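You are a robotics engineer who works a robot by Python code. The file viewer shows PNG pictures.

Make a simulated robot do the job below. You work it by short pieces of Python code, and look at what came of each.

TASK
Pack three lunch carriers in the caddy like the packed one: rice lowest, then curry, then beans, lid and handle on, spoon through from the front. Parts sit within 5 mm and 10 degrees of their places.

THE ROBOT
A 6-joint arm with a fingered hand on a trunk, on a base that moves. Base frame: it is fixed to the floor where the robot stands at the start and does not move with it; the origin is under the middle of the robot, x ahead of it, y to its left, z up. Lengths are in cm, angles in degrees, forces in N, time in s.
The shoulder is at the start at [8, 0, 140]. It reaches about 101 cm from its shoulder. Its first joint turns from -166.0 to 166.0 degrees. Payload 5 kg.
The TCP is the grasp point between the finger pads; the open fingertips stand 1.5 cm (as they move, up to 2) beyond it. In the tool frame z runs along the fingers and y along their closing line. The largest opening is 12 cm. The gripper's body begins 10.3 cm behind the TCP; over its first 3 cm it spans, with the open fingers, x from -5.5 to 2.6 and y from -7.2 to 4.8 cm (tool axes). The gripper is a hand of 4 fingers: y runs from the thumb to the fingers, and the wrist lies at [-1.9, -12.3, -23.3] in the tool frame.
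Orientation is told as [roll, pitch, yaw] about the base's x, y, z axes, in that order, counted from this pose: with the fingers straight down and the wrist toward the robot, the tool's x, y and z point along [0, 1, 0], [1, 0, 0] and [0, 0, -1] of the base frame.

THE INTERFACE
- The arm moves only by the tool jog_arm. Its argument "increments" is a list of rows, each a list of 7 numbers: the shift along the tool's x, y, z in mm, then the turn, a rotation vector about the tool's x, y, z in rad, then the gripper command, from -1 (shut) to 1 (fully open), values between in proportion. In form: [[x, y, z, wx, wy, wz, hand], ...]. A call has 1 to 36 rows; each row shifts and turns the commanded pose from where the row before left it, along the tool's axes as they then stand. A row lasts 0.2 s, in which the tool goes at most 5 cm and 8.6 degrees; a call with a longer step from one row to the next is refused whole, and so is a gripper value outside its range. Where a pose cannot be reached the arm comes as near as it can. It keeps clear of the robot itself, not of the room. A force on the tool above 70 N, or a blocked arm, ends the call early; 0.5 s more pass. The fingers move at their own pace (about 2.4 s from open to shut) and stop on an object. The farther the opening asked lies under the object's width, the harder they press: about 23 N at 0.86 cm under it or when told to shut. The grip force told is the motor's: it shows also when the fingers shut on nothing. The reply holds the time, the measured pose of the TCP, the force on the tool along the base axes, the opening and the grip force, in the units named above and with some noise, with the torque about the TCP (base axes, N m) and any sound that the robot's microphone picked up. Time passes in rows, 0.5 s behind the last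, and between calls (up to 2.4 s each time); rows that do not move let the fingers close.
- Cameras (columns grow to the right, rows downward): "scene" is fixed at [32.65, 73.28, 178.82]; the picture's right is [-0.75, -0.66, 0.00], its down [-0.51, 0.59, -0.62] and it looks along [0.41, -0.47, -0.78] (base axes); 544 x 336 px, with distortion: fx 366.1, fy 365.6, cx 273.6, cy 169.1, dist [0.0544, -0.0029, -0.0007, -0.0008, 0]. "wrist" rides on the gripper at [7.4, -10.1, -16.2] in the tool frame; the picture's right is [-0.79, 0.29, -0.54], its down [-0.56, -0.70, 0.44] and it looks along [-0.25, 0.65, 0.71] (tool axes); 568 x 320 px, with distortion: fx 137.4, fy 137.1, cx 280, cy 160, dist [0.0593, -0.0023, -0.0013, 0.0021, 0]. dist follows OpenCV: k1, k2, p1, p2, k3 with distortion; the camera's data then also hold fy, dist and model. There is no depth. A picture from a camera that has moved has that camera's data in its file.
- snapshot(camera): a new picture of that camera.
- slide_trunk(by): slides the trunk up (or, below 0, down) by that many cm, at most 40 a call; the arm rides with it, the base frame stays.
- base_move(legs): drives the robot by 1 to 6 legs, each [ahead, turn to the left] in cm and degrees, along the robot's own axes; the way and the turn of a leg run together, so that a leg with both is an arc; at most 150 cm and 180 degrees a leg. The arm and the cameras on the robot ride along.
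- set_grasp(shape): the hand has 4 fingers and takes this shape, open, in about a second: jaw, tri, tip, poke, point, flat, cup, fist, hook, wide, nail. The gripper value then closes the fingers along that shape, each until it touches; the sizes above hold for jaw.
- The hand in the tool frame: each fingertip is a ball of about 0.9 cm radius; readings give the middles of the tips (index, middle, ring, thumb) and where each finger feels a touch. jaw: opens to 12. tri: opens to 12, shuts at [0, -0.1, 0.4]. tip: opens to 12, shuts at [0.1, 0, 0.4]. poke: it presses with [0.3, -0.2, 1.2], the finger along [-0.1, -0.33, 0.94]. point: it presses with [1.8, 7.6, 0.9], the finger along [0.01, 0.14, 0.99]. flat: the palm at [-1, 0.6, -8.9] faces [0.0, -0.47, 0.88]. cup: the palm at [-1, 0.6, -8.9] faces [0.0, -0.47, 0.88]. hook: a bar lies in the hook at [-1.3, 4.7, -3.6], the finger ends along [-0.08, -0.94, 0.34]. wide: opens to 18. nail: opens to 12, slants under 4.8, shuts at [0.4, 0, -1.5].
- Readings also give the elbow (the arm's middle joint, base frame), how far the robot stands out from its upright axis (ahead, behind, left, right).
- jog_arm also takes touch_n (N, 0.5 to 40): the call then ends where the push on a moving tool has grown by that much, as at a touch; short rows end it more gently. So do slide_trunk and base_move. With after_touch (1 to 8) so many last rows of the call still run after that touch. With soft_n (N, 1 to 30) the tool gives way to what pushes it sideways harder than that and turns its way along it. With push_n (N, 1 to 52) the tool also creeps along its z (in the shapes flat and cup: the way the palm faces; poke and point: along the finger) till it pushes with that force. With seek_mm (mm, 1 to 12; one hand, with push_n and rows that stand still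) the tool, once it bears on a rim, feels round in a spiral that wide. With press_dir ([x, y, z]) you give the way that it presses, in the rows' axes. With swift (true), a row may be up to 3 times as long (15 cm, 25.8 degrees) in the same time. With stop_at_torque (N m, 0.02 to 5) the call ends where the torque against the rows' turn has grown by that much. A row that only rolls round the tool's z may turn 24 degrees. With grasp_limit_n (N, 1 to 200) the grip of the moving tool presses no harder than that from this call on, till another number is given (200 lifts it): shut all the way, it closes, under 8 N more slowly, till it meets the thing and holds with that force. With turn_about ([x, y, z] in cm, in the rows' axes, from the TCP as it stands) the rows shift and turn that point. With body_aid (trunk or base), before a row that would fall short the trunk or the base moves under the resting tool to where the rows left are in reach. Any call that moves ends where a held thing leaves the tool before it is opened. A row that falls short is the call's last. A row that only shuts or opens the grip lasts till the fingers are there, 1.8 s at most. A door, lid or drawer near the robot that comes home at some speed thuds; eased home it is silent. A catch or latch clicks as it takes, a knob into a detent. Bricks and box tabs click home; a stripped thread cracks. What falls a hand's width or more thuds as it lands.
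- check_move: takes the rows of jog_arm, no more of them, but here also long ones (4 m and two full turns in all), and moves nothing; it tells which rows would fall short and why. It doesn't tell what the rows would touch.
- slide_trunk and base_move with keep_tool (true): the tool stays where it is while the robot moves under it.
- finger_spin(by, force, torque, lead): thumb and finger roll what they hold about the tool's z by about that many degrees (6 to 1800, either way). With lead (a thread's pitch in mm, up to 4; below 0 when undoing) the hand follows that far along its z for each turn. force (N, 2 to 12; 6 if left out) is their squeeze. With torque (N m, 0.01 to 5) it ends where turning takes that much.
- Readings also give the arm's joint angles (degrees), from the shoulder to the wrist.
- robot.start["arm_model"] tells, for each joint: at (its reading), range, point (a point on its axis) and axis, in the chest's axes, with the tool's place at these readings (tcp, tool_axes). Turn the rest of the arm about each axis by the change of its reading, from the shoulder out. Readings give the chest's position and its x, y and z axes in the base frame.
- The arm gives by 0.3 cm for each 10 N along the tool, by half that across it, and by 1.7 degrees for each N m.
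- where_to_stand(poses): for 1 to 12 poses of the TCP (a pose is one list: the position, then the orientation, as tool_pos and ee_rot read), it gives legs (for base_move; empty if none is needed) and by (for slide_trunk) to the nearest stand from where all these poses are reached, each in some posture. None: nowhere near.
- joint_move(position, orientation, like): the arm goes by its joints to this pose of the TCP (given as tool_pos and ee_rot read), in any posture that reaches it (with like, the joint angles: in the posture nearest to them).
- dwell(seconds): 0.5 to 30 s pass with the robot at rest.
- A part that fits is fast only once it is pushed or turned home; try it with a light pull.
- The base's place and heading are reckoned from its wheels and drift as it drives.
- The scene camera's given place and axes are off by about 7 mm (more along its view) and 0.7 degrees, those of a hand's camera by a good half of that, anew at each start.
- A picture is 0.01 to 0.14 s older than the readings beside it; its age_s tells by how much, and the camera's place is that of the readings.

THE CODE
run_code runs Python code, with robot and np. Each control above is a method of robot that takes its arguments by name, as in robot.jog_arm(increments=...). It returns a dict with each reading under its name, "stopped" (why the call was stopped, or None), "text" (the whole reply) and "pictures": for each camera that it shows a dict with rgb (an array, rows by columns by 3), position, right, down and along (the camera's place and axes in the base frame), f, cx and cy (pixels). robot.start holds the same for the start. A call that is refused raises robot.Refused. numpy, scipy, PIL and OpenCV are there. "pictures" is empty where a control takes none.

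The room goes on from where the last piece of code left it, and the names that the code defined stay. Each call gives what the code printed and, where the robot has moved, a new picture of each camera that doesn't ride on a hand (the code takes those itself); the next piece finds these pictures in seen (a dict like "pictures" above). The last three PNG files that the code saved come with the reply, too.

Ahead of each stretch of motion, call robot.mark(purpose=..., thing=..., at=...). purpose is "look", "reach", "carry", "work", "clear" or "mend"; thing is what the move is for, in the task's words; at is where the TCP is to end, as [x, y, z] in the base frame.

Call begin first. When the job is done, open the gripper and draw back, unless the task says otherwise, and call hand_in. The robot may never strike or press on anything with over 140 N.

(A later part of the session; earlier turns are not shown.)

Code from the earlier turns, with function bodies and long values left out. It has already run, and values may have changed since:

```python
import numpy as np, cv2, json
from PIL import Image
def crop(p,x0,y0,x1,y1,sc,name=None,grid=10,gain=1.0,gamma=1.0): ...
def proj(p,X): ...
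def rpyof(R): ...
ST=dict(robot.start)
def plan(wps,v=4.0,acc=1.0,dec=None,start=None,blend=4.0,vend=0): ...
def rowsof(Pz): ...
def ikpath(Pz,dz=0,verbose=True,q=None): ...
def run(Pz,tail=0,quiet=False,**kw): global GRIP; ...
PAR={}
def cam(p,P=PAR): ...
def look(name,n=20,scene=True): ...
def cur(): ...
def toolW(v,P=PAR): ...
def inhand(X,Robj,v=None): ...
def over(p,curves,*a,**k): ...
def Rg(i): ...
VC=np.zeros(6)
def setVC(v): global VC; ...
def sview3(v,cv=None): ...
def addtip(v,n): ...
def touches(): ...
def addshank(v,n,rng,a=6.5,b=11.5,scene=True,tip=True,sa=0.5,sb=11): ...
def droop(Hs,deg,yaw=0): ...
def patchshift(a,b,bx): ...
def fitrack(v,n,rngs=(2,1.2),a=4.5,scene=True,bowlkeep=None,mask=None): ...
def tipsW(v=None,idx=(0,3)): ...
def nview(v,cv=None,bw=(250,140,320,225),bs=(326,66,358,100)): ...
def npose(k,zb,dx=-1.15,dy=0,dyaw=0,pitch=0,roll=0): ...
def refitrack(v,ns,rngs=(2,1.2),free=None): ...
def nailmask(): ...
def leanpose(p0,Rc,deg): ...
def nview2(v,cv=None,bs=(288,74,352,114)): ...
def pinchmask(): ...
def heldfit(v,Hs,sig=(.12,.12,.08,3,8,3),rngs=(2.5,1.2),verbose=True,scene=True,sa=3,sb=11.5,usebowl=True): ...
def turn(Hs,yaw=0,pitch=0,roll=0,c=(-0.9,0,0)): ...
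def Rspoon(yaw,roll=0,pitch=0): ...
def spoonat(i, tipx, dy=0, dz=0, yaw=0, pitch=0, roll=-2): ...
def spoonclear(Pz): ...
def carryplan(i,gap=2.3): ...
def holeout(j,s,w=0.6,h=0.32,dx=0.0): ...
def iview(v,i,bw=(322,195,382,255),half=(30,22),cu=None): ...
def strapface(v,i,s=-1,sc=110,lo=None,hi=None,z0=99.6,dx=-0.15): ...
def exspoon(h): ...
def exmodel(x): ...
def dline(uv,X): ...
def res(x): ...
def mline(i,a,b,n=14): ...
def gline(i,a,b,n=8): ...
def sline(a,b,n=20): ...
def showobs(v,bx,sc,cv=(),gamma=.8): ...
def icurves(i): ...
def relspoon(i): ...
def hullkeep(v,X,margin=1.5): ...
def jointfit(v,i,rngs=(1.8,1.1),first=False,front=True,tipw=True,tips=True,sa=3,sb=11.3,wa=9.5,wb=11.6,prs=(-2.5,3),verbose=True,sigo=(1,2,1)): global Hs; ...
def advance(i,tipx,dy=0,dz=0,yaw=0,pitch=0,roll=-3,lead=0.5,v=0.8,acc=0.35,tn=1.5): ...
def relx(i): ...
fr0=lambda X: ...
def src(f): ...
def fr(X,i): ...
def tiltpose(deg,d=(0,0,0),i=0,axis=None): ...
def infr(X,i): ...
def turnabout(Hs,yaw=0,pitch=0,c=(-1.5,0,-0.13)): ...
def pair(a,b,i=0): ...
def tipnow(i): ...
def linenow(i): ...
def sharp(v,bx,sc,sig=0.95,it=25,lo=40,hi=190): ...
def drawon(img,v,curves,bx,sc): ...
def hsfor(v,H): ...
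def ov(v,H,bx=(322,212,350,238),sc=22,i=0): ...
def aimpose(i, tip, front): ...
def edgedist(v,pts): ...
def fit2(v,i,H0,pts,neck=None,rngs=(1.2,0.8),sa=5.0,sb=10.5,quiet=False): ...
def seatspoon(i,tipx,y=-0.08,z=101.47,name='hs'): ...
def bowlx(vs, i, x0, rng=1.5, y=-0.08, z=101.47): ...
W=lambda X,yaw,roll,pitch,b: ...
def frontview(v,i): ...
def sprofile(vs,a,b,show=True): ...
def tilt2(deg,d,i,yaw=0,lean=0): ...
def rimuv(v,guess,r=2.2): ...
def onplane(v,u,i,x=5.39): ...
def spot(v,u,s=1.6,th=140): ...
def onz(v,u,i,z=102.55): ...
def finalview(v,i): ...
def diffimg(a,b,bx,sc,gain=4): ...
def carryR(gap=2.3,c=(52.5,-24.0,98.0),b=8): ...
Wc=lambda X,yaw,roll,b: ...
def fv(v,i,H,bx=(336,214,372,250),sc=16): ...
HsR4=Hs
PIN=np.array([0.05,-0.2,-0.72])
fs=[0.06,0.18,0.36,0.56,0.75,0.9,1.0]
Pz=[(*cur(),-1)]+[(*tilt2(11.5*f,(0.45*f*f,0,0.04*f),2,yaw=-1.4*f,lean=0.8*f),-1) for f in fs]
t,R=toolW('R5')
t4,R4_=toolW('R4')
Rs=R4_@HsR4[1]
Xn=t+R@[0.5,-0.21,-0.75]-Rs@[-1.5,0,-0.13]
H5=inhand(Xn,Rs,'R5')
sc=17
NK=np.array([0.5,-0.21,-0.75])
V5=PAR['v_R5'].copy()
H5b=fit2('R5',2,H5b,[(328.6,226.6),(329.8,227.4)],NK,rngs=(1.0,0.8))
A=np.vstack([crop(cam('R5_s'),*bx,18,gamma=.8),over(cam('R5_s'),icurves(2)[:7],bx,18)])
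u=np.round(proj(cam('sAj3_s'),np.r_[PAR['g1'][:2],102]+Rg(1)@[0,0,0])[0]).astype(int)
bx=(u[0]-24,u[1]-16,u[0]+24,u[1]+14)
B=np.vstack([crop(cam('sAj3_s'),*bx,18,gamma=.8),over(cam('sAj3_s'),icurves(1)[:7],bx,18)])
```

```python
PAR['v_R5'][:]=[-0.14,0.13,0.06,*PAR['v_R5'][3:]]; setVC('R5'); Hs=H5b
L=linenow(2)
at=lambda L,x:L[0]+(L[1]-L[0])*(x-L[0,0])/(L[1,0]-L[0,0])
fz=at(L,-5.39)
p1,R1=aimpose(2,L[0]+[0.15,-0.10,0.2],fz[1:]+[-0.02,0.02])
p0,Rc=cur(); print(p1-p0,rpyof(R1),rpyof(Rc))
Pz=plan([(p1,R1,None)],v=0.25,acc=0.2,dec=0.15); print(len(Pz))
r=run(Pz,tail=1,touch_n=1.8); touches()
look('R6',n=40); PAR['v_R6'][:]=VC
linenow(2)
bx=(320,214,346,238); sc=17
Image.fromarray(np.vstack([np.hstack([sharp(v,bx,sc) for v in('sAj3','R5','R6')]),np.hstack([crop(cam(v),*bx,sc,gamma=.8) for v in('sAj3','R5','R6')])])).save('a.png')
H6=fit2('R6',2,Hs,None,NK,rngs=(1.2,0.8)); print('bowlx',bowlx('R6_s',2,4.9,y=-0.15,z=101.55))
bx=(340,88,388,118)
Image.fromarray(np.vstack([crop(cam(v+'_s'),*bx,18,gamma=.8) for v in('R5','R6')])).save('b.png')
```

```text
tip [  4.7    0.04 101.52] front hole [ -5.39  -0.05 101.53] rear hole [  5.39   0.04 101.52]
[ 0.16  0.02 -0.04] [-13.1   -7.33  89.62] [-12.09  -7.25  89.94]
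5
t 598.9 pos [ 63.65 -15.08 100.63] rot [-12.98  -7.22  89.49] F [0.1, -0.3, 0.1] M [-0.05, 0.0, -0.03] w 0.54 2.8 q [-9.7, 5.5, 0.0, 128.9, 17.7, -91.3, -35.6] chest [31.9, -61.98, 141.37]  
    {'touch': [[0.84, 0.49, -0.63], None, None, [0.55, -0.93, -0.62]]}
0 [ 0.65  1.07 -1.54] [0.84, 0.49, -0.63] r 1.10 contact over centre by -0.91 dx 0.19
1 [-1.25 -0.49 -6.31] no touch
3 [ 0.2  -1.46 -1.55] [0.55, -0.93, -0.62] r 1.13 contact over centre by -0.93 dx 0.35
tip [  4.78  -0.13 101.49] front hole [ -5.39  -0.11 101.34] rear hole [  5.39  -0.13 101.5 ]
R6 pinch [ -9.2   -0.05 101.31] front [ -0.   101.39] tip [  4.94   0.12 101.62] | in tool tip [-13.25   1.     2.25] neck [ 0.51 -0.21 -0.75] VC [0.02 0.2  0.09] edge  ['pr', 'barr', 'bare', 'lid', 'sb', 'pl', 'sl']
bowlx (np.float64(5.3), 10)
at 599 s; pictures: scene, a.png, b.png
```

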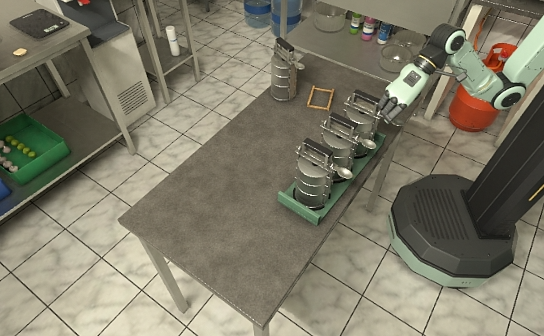

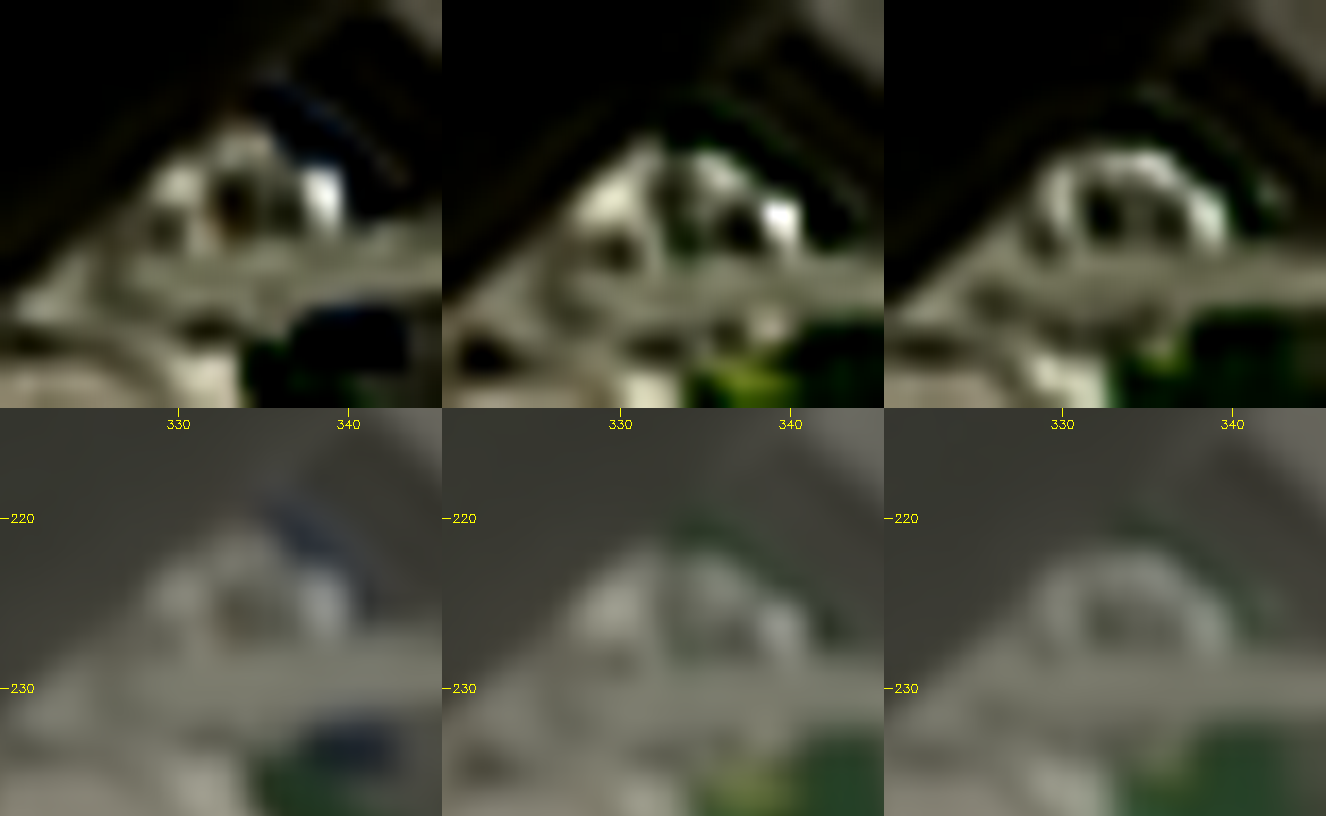

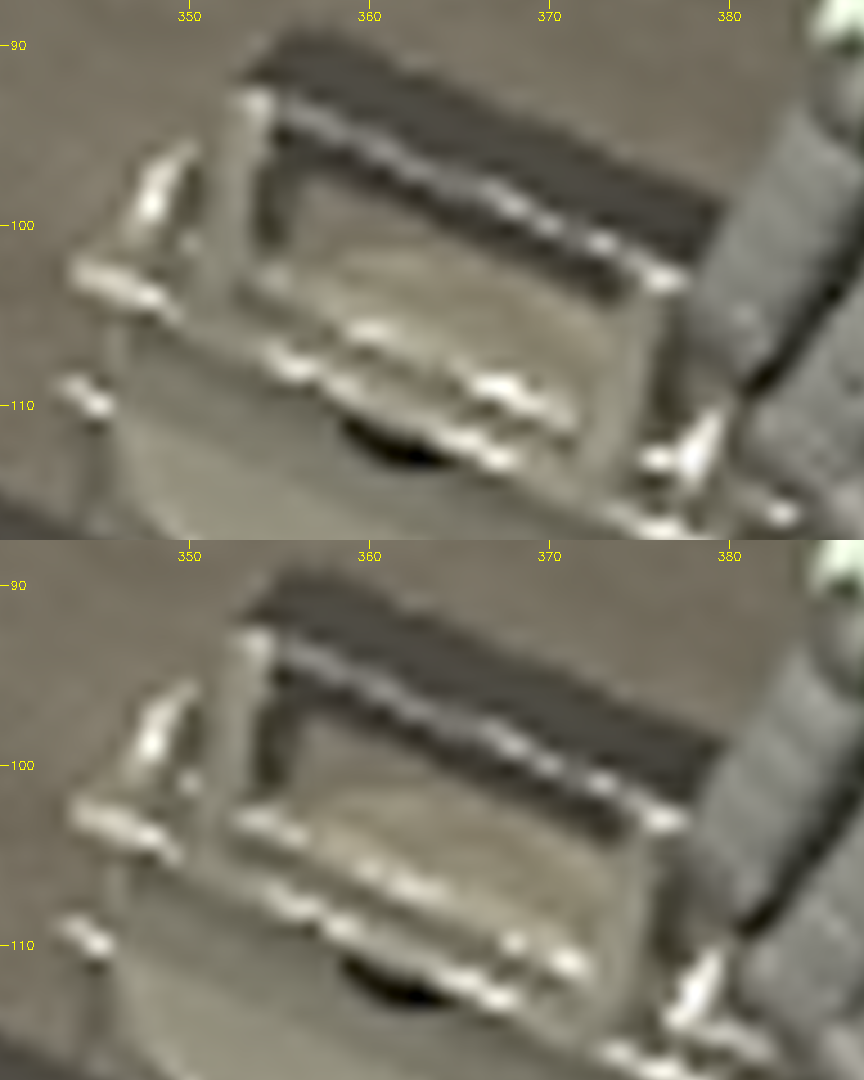

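```python
setVC('R6'); Hs=H6
PIN=np.array([0.65,-0.22,-0.65])
seq=[(0,0.08,-0.2),(0,0.2,-0.4),(0,0.34,-0.5),(0.2,0.48,-0.5),(0.6,0.6,-0.5),(1.0,0.68,-0.5)]
Pz=[(*cur(),-1)]+[(*tilt2(a,(x,-0.02*x,0.03*x),2,yaw=y),-1) for a,x,y in seq]
r=run(Pz,tail=1,touch_n=1.8); touches()
look('R7',n=40); PAR['v_R7'][:]=VC
linenow(2)
t,R=toolW('R7'); print('pinch',infr(t+R@[0.05,-0.2,-0.72],2),'ring',infr(t+R@ST['fingertips'][2],2))
bx=(320,214,346,238); sc=17
Image.fromarray(np.vstack([np.hstack([sharp(v,bx,sc) for v in('sAj4','R6','R7')]),np.hstack([crop(cam(v),*bx,sc,gamma=.8) for v in('sAj4','R6','R7')])])).save('a.png')
print('bowlx',bowlx('R6_s',2,5.0,y=-0.15,z=101.4),bowlx('R7_s',2,5.6,y=-0.15,z=101.4))
bx=(338,86,412,132)
Image.fromarray(np.vstack([crop(cam(v+'_s'),*bx,15,gamma=.8) for v in('R6','R7')])).save('b.png')
for v in('R1_s','R6_s','R7_s'): print(v,spot(v,[348,98.3]),spot(v,[354,93]),spot(v,[344,109]))
```

```text
t 600.5 pos [ 64.35 -15.   100.79] rot [-13.99  -7.37  89.21] F [0.3, -0.4, -0.4] M [0.04, -0.03, -0.01] w 0.55 3.6 q [-9.4, 5.6, 0.0, 128.7, 17.0, -90.6, -36.2] chest [31.91, -61.97, 141.37]  
    {'touch': [[0.77, 0.44, -0.65], None, None, [0.6, -0.92, -0.75]]}
0 [ 0.59  1.01 -1.45] [0.77, 0.44, -0.65] r 1.00 contact over centre by -0.80 dx 0.18
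1 [-1.25 -0.49 -6.31] no touch
3 [ 0.2  -1.46 -1.55] [0.6, -0.92, -0.75] r 1.04 contact over centre by -0.80 dx 0.40
tip [  5.62   0.06 102.01] front hole [ -5.39   0.01 101.57] rear hole [  5.39   0.06 102.  ]
pinch [ -8.05  -0.04 101.53] ring [ -6.51  -1.58 108.59]
bowlx (np.float64(5.06), 11) (np.float64(5.56), 11)
R1_s [348.06  98.27] [354.    93.44] [344.72 109.72]
R6_s [348.04  98.35] [354.   93.3] [344.74 109.74]
R7_s [347.94  98.62] [353.87  93.  ] [344.82 109.82]
at 601 s; pictures: scene, a.png, b.png
```

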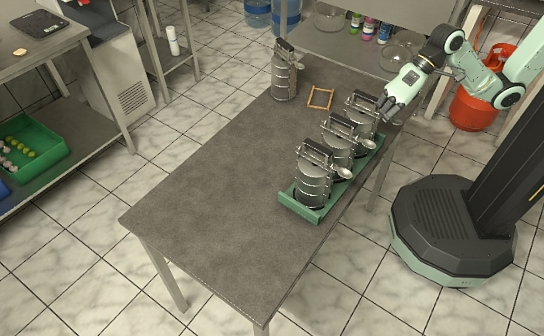

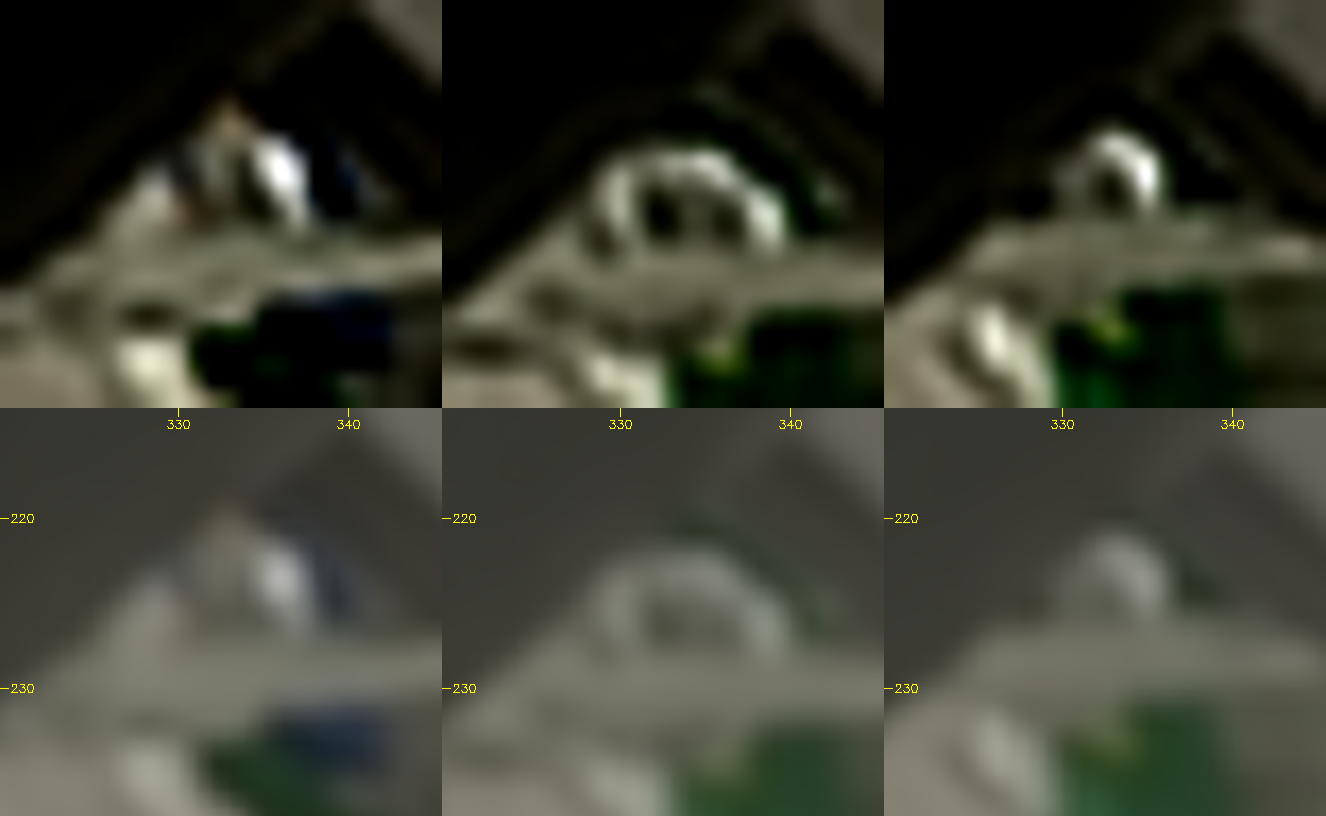

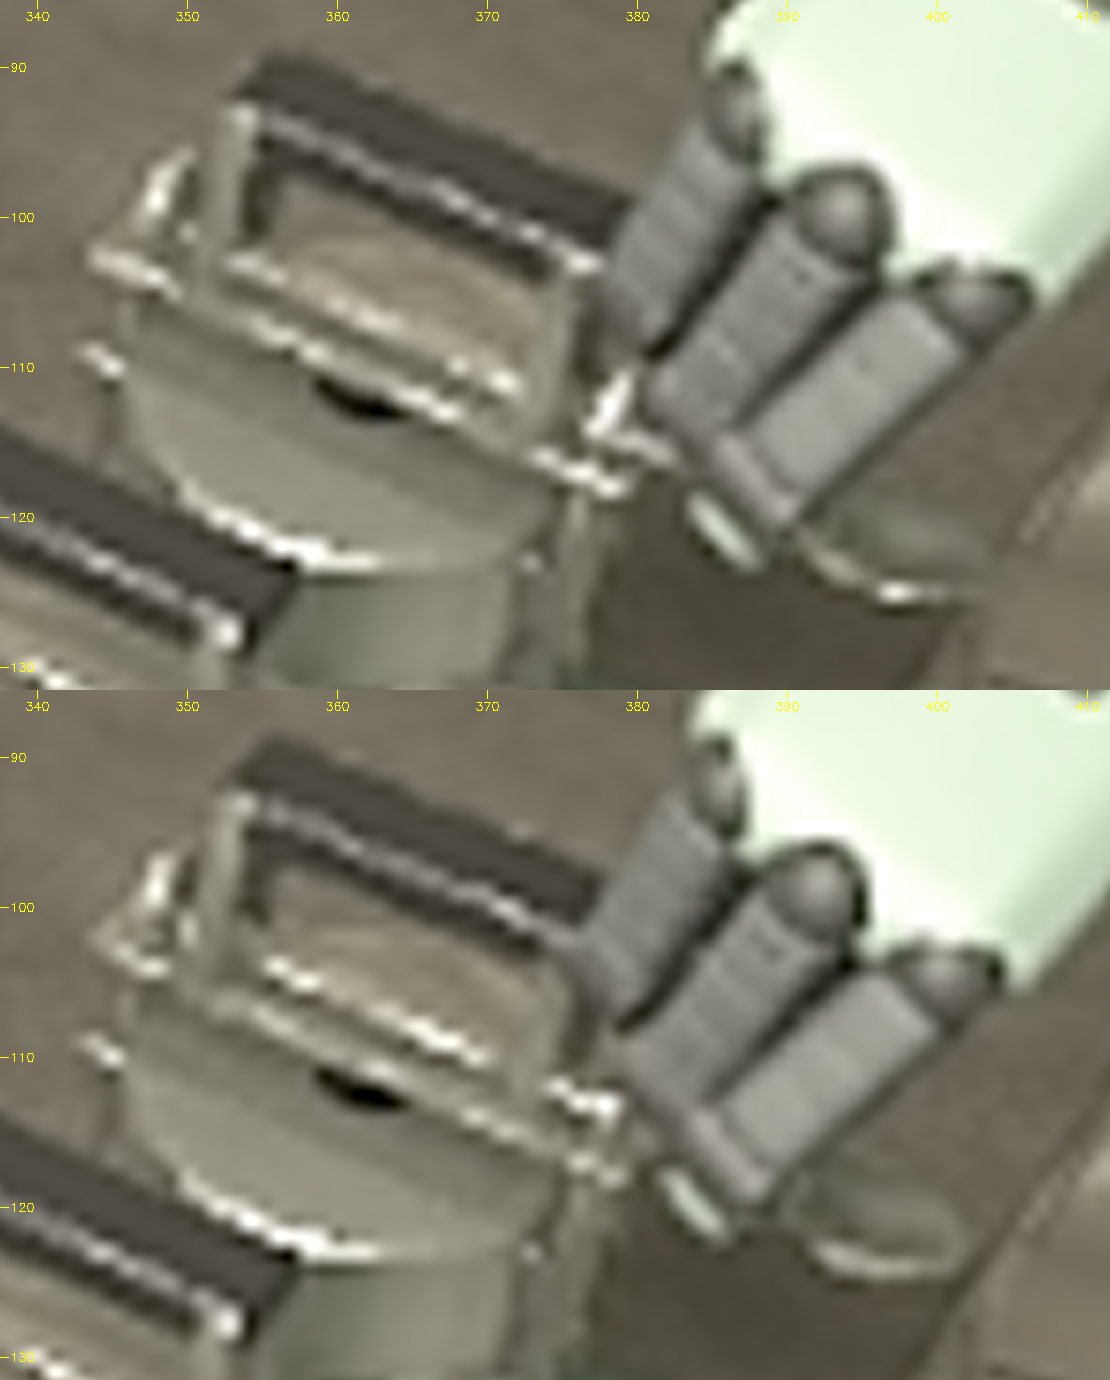

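```python
bx=(244,156,300,206); sc=15
Image.fromarray(np.hstack([crop(cam(v),*bx,sc,gamma=.8) for v in('R6','R7')])).save('a.png')
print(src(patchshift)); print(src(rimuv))
bx=(340,90,362,110)
Image.fromarray(np.vstack([np.hstack([sharp(v+'_s',bx,26,it=12,lo=60,hi=240) for v in('R4','R6','R7')]),np.hstack([crop(cam(v+'_s'),*bx,26,gamma=.9) for v in('R4','R6','R7')])])).save('b.png')
H7=fit2('R7',2,Hs,None,NK+[0.05,0,0],rngs=(1.5,1.0,0.8))
```

```text
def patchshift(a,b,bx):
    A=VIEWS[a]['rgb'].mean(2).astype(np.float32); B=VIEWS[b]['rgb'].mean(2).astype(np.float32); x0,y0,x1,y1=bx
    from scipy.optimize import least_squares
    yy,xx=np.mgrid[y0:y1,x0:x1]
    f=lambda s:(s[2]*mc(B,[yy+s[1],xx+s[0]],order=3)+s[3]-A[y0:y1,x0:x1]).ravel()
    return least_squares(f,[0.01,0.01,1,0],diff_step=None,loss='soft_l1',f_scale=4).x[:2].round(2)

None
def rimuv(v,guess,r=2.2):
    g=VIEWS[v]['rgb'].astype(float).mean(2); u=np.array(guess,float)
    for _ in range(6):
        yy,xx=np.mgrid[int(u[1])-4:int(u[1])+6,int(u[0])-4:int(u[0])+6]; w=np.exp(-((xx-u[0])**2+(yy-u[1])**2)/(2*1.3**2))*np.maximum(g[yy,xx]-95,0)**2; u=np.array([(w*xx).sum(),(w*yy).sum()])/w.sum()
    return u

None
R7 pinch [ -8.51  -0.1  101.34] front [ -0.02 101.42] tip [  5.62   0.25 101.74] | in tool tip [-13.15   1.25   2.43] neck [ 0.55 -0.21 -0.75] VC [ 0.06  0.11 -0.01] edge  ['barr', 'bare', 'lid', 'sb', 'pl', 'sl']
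at 601 s; pictures: a.png, b.png
```

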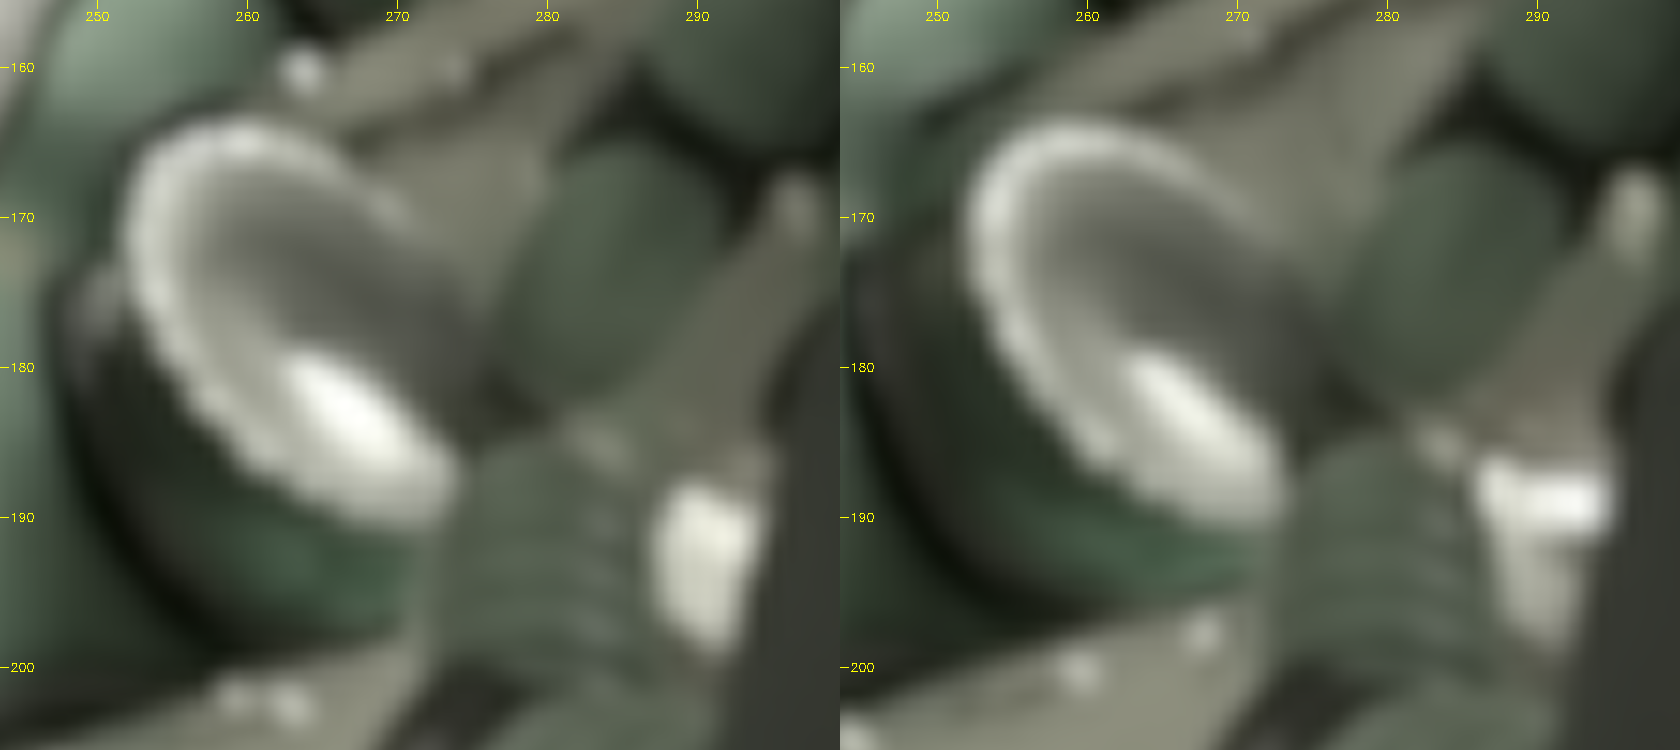

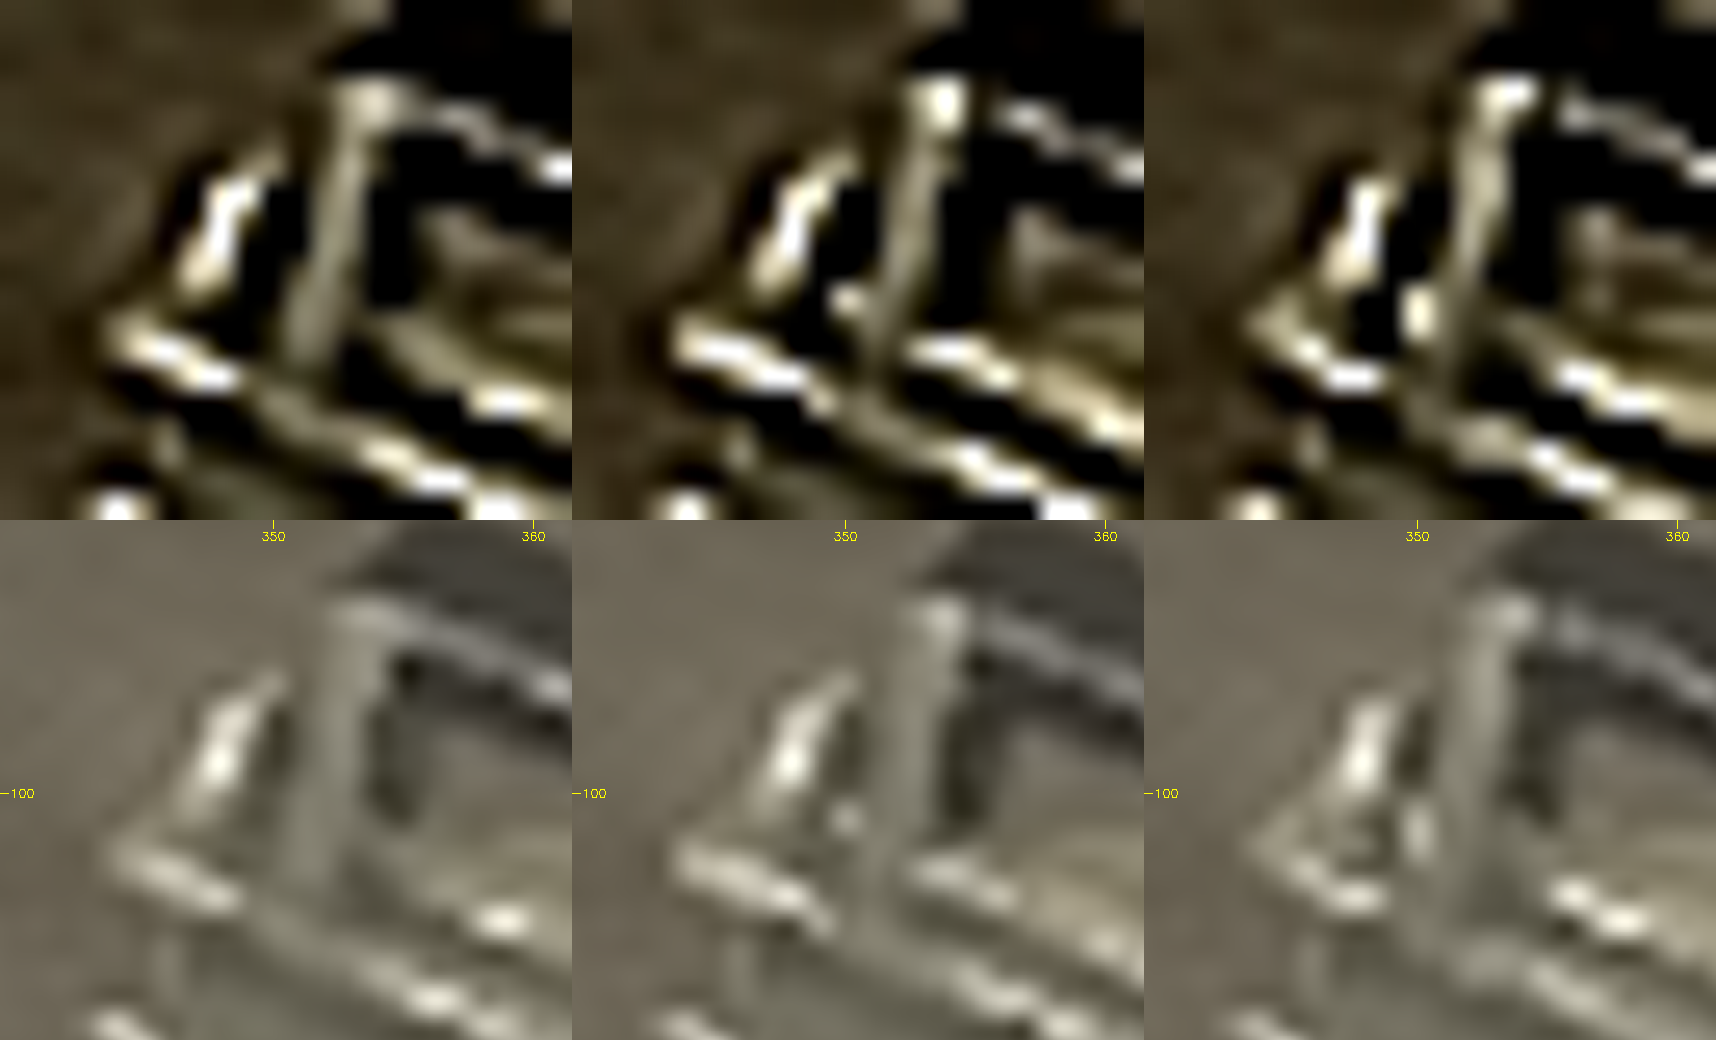

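```python
setVC('R7'); Hs=H7
PIN=np.array([0.65,-0.25,-0.66])
seq=[(0.6,0.0),(1.8,0.04),(3.3,0.16),(5,0.34),(6.6,0.56),(8.1,0.8),(9.3,1.04),(10.2,1.27),(10.8,1.46),(11.1,1.58),(11.2,1.64)]
Pz=[(*cur(),-1)]+[(*tilt2(a,(x,-0.03*x,0.04*x),2,yaw=-0.07*a),-1) for a,x in seq]
o=ikpath(Pz); print(o[-1,:7].round(1),rpyof(Pz[-1][1]),Pz[-1][0])
ck=robot.check_move(increments=rowsof(Pz))['text']; print(ck); assert 'every row' in ck
r=run(Pz,tail=1,touch_n=2.5); touches()
look('R8',n=30); PAR['v_R8'][:]=VC
t,R=toolW('R8'); print('pinch',infr(t+R@[0.05,-0.2,-0.72],2),'ring',infr(t+R@ST['fingertips'][2],2))
print('bowlx',bowlx('R8_s',2,7.0,y=-0.2,z=101.4))
for v in('R1_s','R7_s','R8_s'): print(v,spot(v,[348,98.3]),spot(v,[354,93]),spot(v,[344,109]))
finalview('R8',2)
```

```text
rows 11 ikerr 0.01 qmin [-14.   3.   0. 129.   6. -90. -39.] qmax [-10.   5.   0. 130.  17. -83. -36.] dq 2.0 elbow zmin [ 41. -52. 101.]
[-13.8   2.7   0.  130.1   6.2 -82.9 -39.2] [-25.19  -7.37  88.43] [ 66.07 -14.98 101.01]
every row is in reach
fingertips at the last pose, as now bent (base frame): [[64.9, -14.2, 102.3], [64.5, -16.2, 107.2], [65.9, -16.8, 108.9], [65.2, -16.7, 102.2]]
t 603.1 pos [ 65.97 -15.04 101.  ] rot [-25.02  -7.58  88.37] F [-0.7, 0.4, -0.1] M [-0.01, -0.02, 0.0] w 0.51 3.1 q [-13.5, 2.6, 0.0, 130.3, 6.7, -83.0, -39.3] chest [31.91, -61.98, 141.37]  
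    {'touch': [[0.83, 0.45, -0.65], None, None, [0.71, -0.98, -0.78]]}
0 [ 0.59  1.01 -1.45] [0.83, 0.45, -0.65] r 1.01 contact over centre by -0.80 dx 0.24
1 [-1.25 -0.49 -6.31] no touch
3 [ 0.36 -1.39 -1.66] [0.71, -0.98, -0.78] r 1.03 contact over centre by -0.88 dx 0.35
pinch [ -6.52  -0.26 101.58] ring [ -6.41  -1.75 108.82]
bowlx (np.float64(7.09), 14)
R1_s [348.06  98.27] [354.    93.44] [344.72 109.72]
R7_s [347.94  98.62] [353.87  93.  ] [344.82 109.82]
R8_s [347.71  98.35] [353.63  93.01] [344.73 109.73]
at 603 s; pictures: scene, b.png, a.png
```

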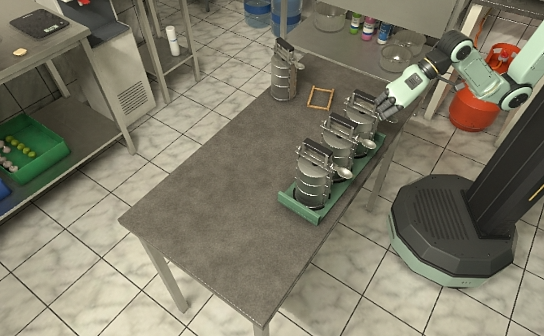

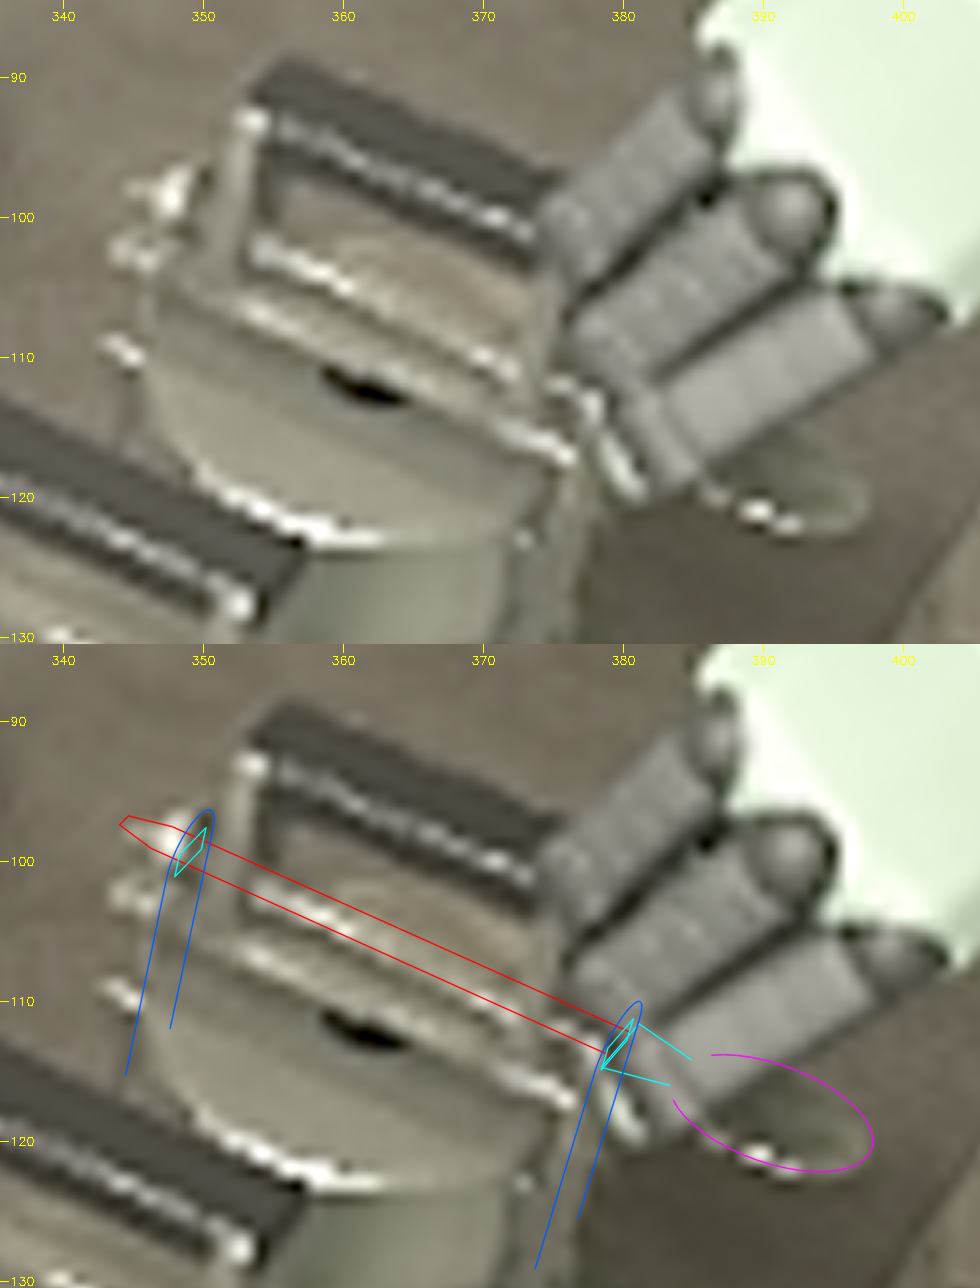

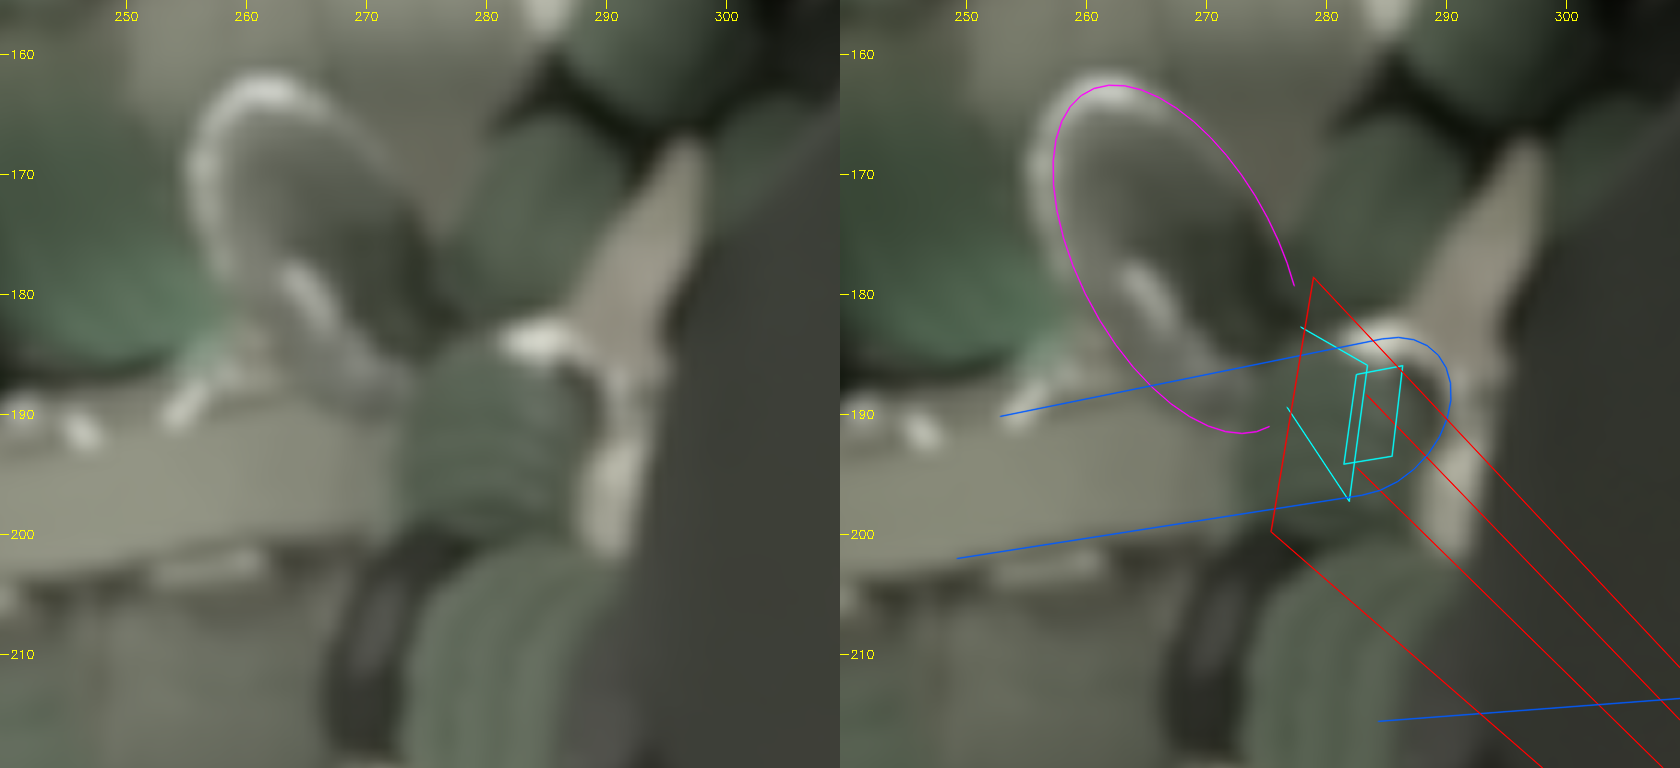

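```python
bx=(246,156,302,212); sc=11
Image.fromarray(np.hstack([crop(cam(v),*bx,sc,gamma=.7) for v in('sBj6','sAj7','R8')])).save('a.png')
for v,i in(('sBj6',0),('sAj7',1),('sArel',1),('R8',2),('R8',1),('R8',0)): print(v,i,bowlx(v+'_s',i,7.1,y=-0.2,z=101.4),bowlx(v+'_s',i,7.1,y=-0.1,z=101.5))
ims=[]
for v,i in(('sBj6',0),('sAj7',1),('R8',2)):
    u=np.round(proj(cam(v+'_s'),np.r_[PAR['g%d'%i][:2],102]+Rg(i)@[-2,0,0])[0]).astype(int); ims.append(crop(cam(v+'_s'),u[0]-34,u[1]-18,u[0]+36,u[1]+18,14,gamma=.7))
Image.fromarray(np.vstack(ims)).save('b.png')
```

```text
sBj6 0 (np.float64(7.32), 14) (np.float64(7.28), 14)
sAj7 1 (np.float64(7.28), 14) (np.float64(7.25), 14)
sArel 1 (np.float64(7.27), 14) (np.float64(7.24), 14)
R8 2 (np.float64(7.09), 14) (np.float64(7.07), 14)
R8 1 (np.float64(7.27), 14) (np.float64(7.24), 14)
R8 0 (np.float64(7.39), 13) (np.float64(7.33), 14)
at 603 s; pictures: a.png, b.png
```

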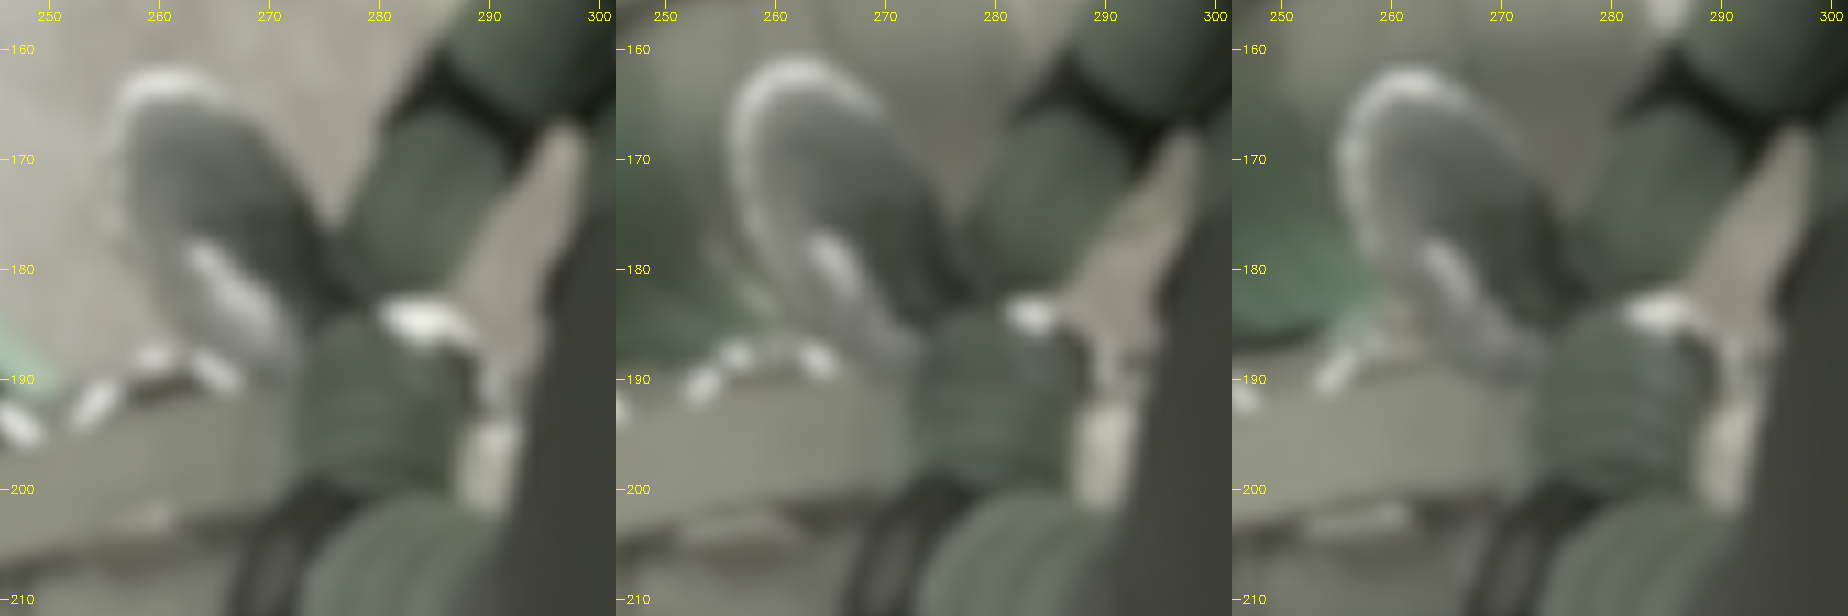

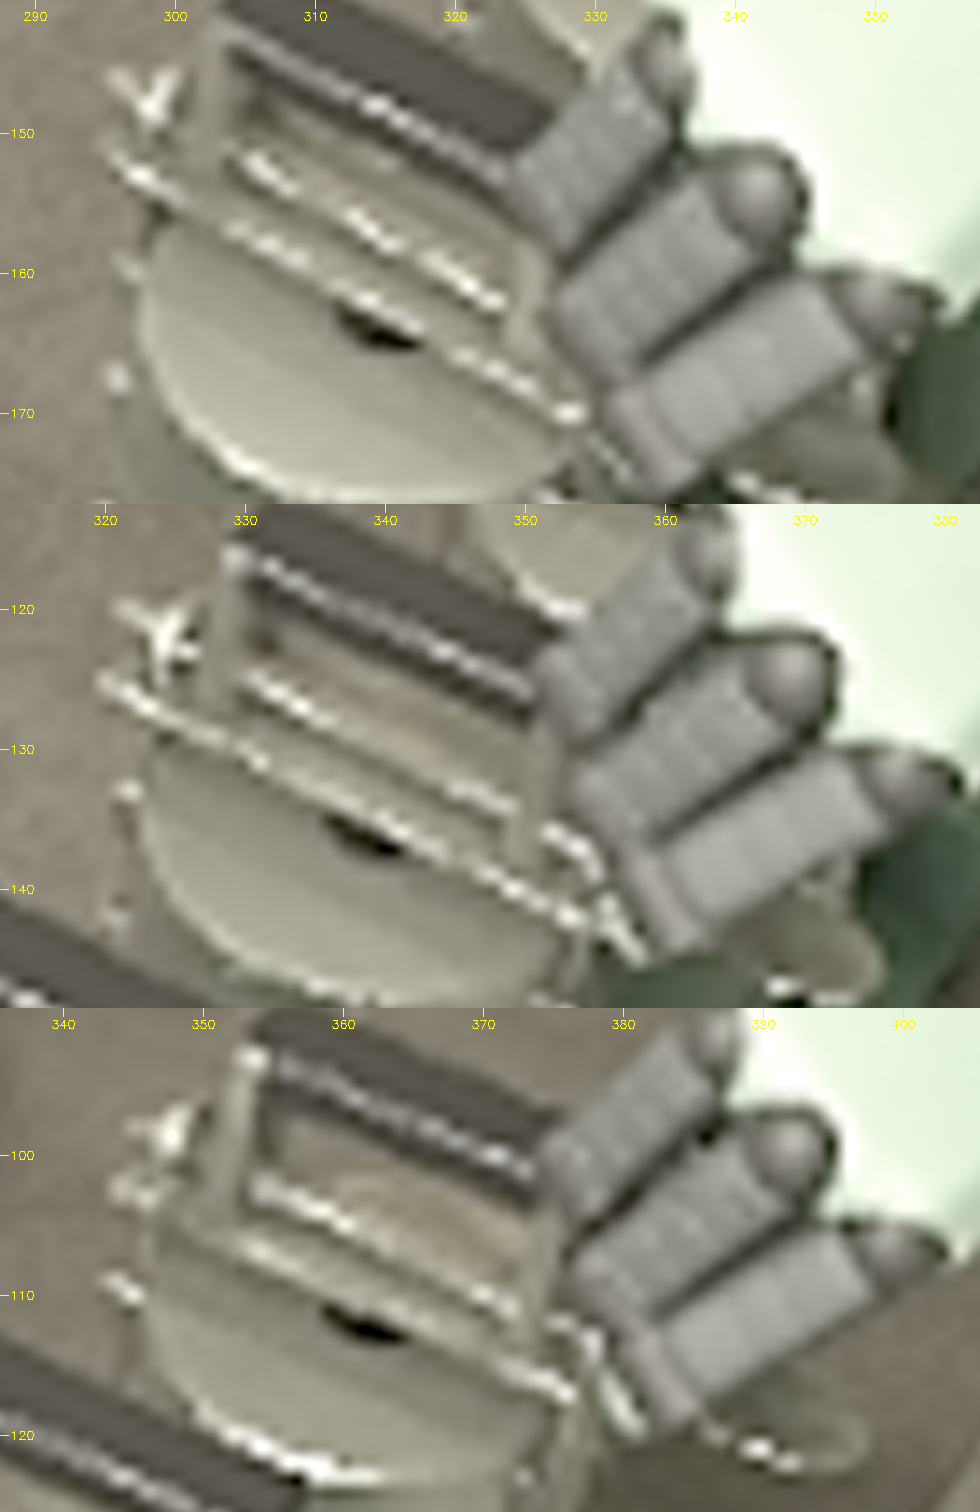

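```python
seq=[(0.3,0.08),(0.6,0.17),(0.8,0.24)]
Pz=[(*cur(),-1)]+[(*tilt2(a,(x,0,0.0),2),-1) for a,x in seq]
r=run(Pz,tail=1,touch_n=2.3); touches()
look('R9',n=30); PAR['v_R9'][:]=VC
t,R=toolW('R9'); print('pinch',infr(t+R@[0.05,-0.2,-0.72],2),'ring',infr(t+R@ST['fingertips'][2],2))
print('bowlx',bowlx('R9_s',2,7.1,y=-0.2,z=101.4))
for v in('R1_s','R8_s','R9_s'): print(v,spot(v,[348,98.3]),spot(v,[354,93]),spot(v,[344,109]))
bx=(246,156,302,212); sc=11
Image.fromarray(np.hstack([crop(cam(v),*bx,sc,gamma=.7) for v in('sAj7','R8','R9')])).save('a.png')
bx=(336,86,406,126)
Image.fromarray(np.vstack([crop(cam(v+'_s'),*bx,15,gamma=.7) for v in('R8','R9')])).save('b.png')
```

```text
t 604.1 pos [ 66.27 -15.1  100.94] rot [-25.66  -7.46  88.  ] F [-2.8, -0.6, 0.4] M [0.03, -0.01, 0.02] w 0.51 3.4 q [-13.8, 2.6, 0.0, 130.2, 5.6, -82.5, -39.1] chest [31.9, -61.89, 141.39]  
    {'touch': [[0.86, 0.27, -0.71], None, None, [0.66, -0.84, -0.72]]}
0 [ 0.59  1.01 -1.45] [0.86, 0.27, -0.71] r 1.08 contact over centre by -0.74 dx 0.27
1 [-1.25 -0.49 -6.31] no touch
3 [ 0.36 -1.39 -1.66] [0.66, -0.84, -0.72] r 1.13 contact over centre by -0.94 dx 0.30
pinch [ -6.24  -0.33 101.53] ring [ -6.21  -1.8  108.77]
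bowlx (np.float64(7.22), 14)
R1_s [348.06  98.27] [354.    93.44] [344.72 109.72]
R8_s [347.71  98.35] [353.63  93.01] [344.73 109.73]
R9_s [347.96  98.03] [353.52  93.  ] [344.79 109.79]
at 604 s; pictures: scene, a.png, b.png
```

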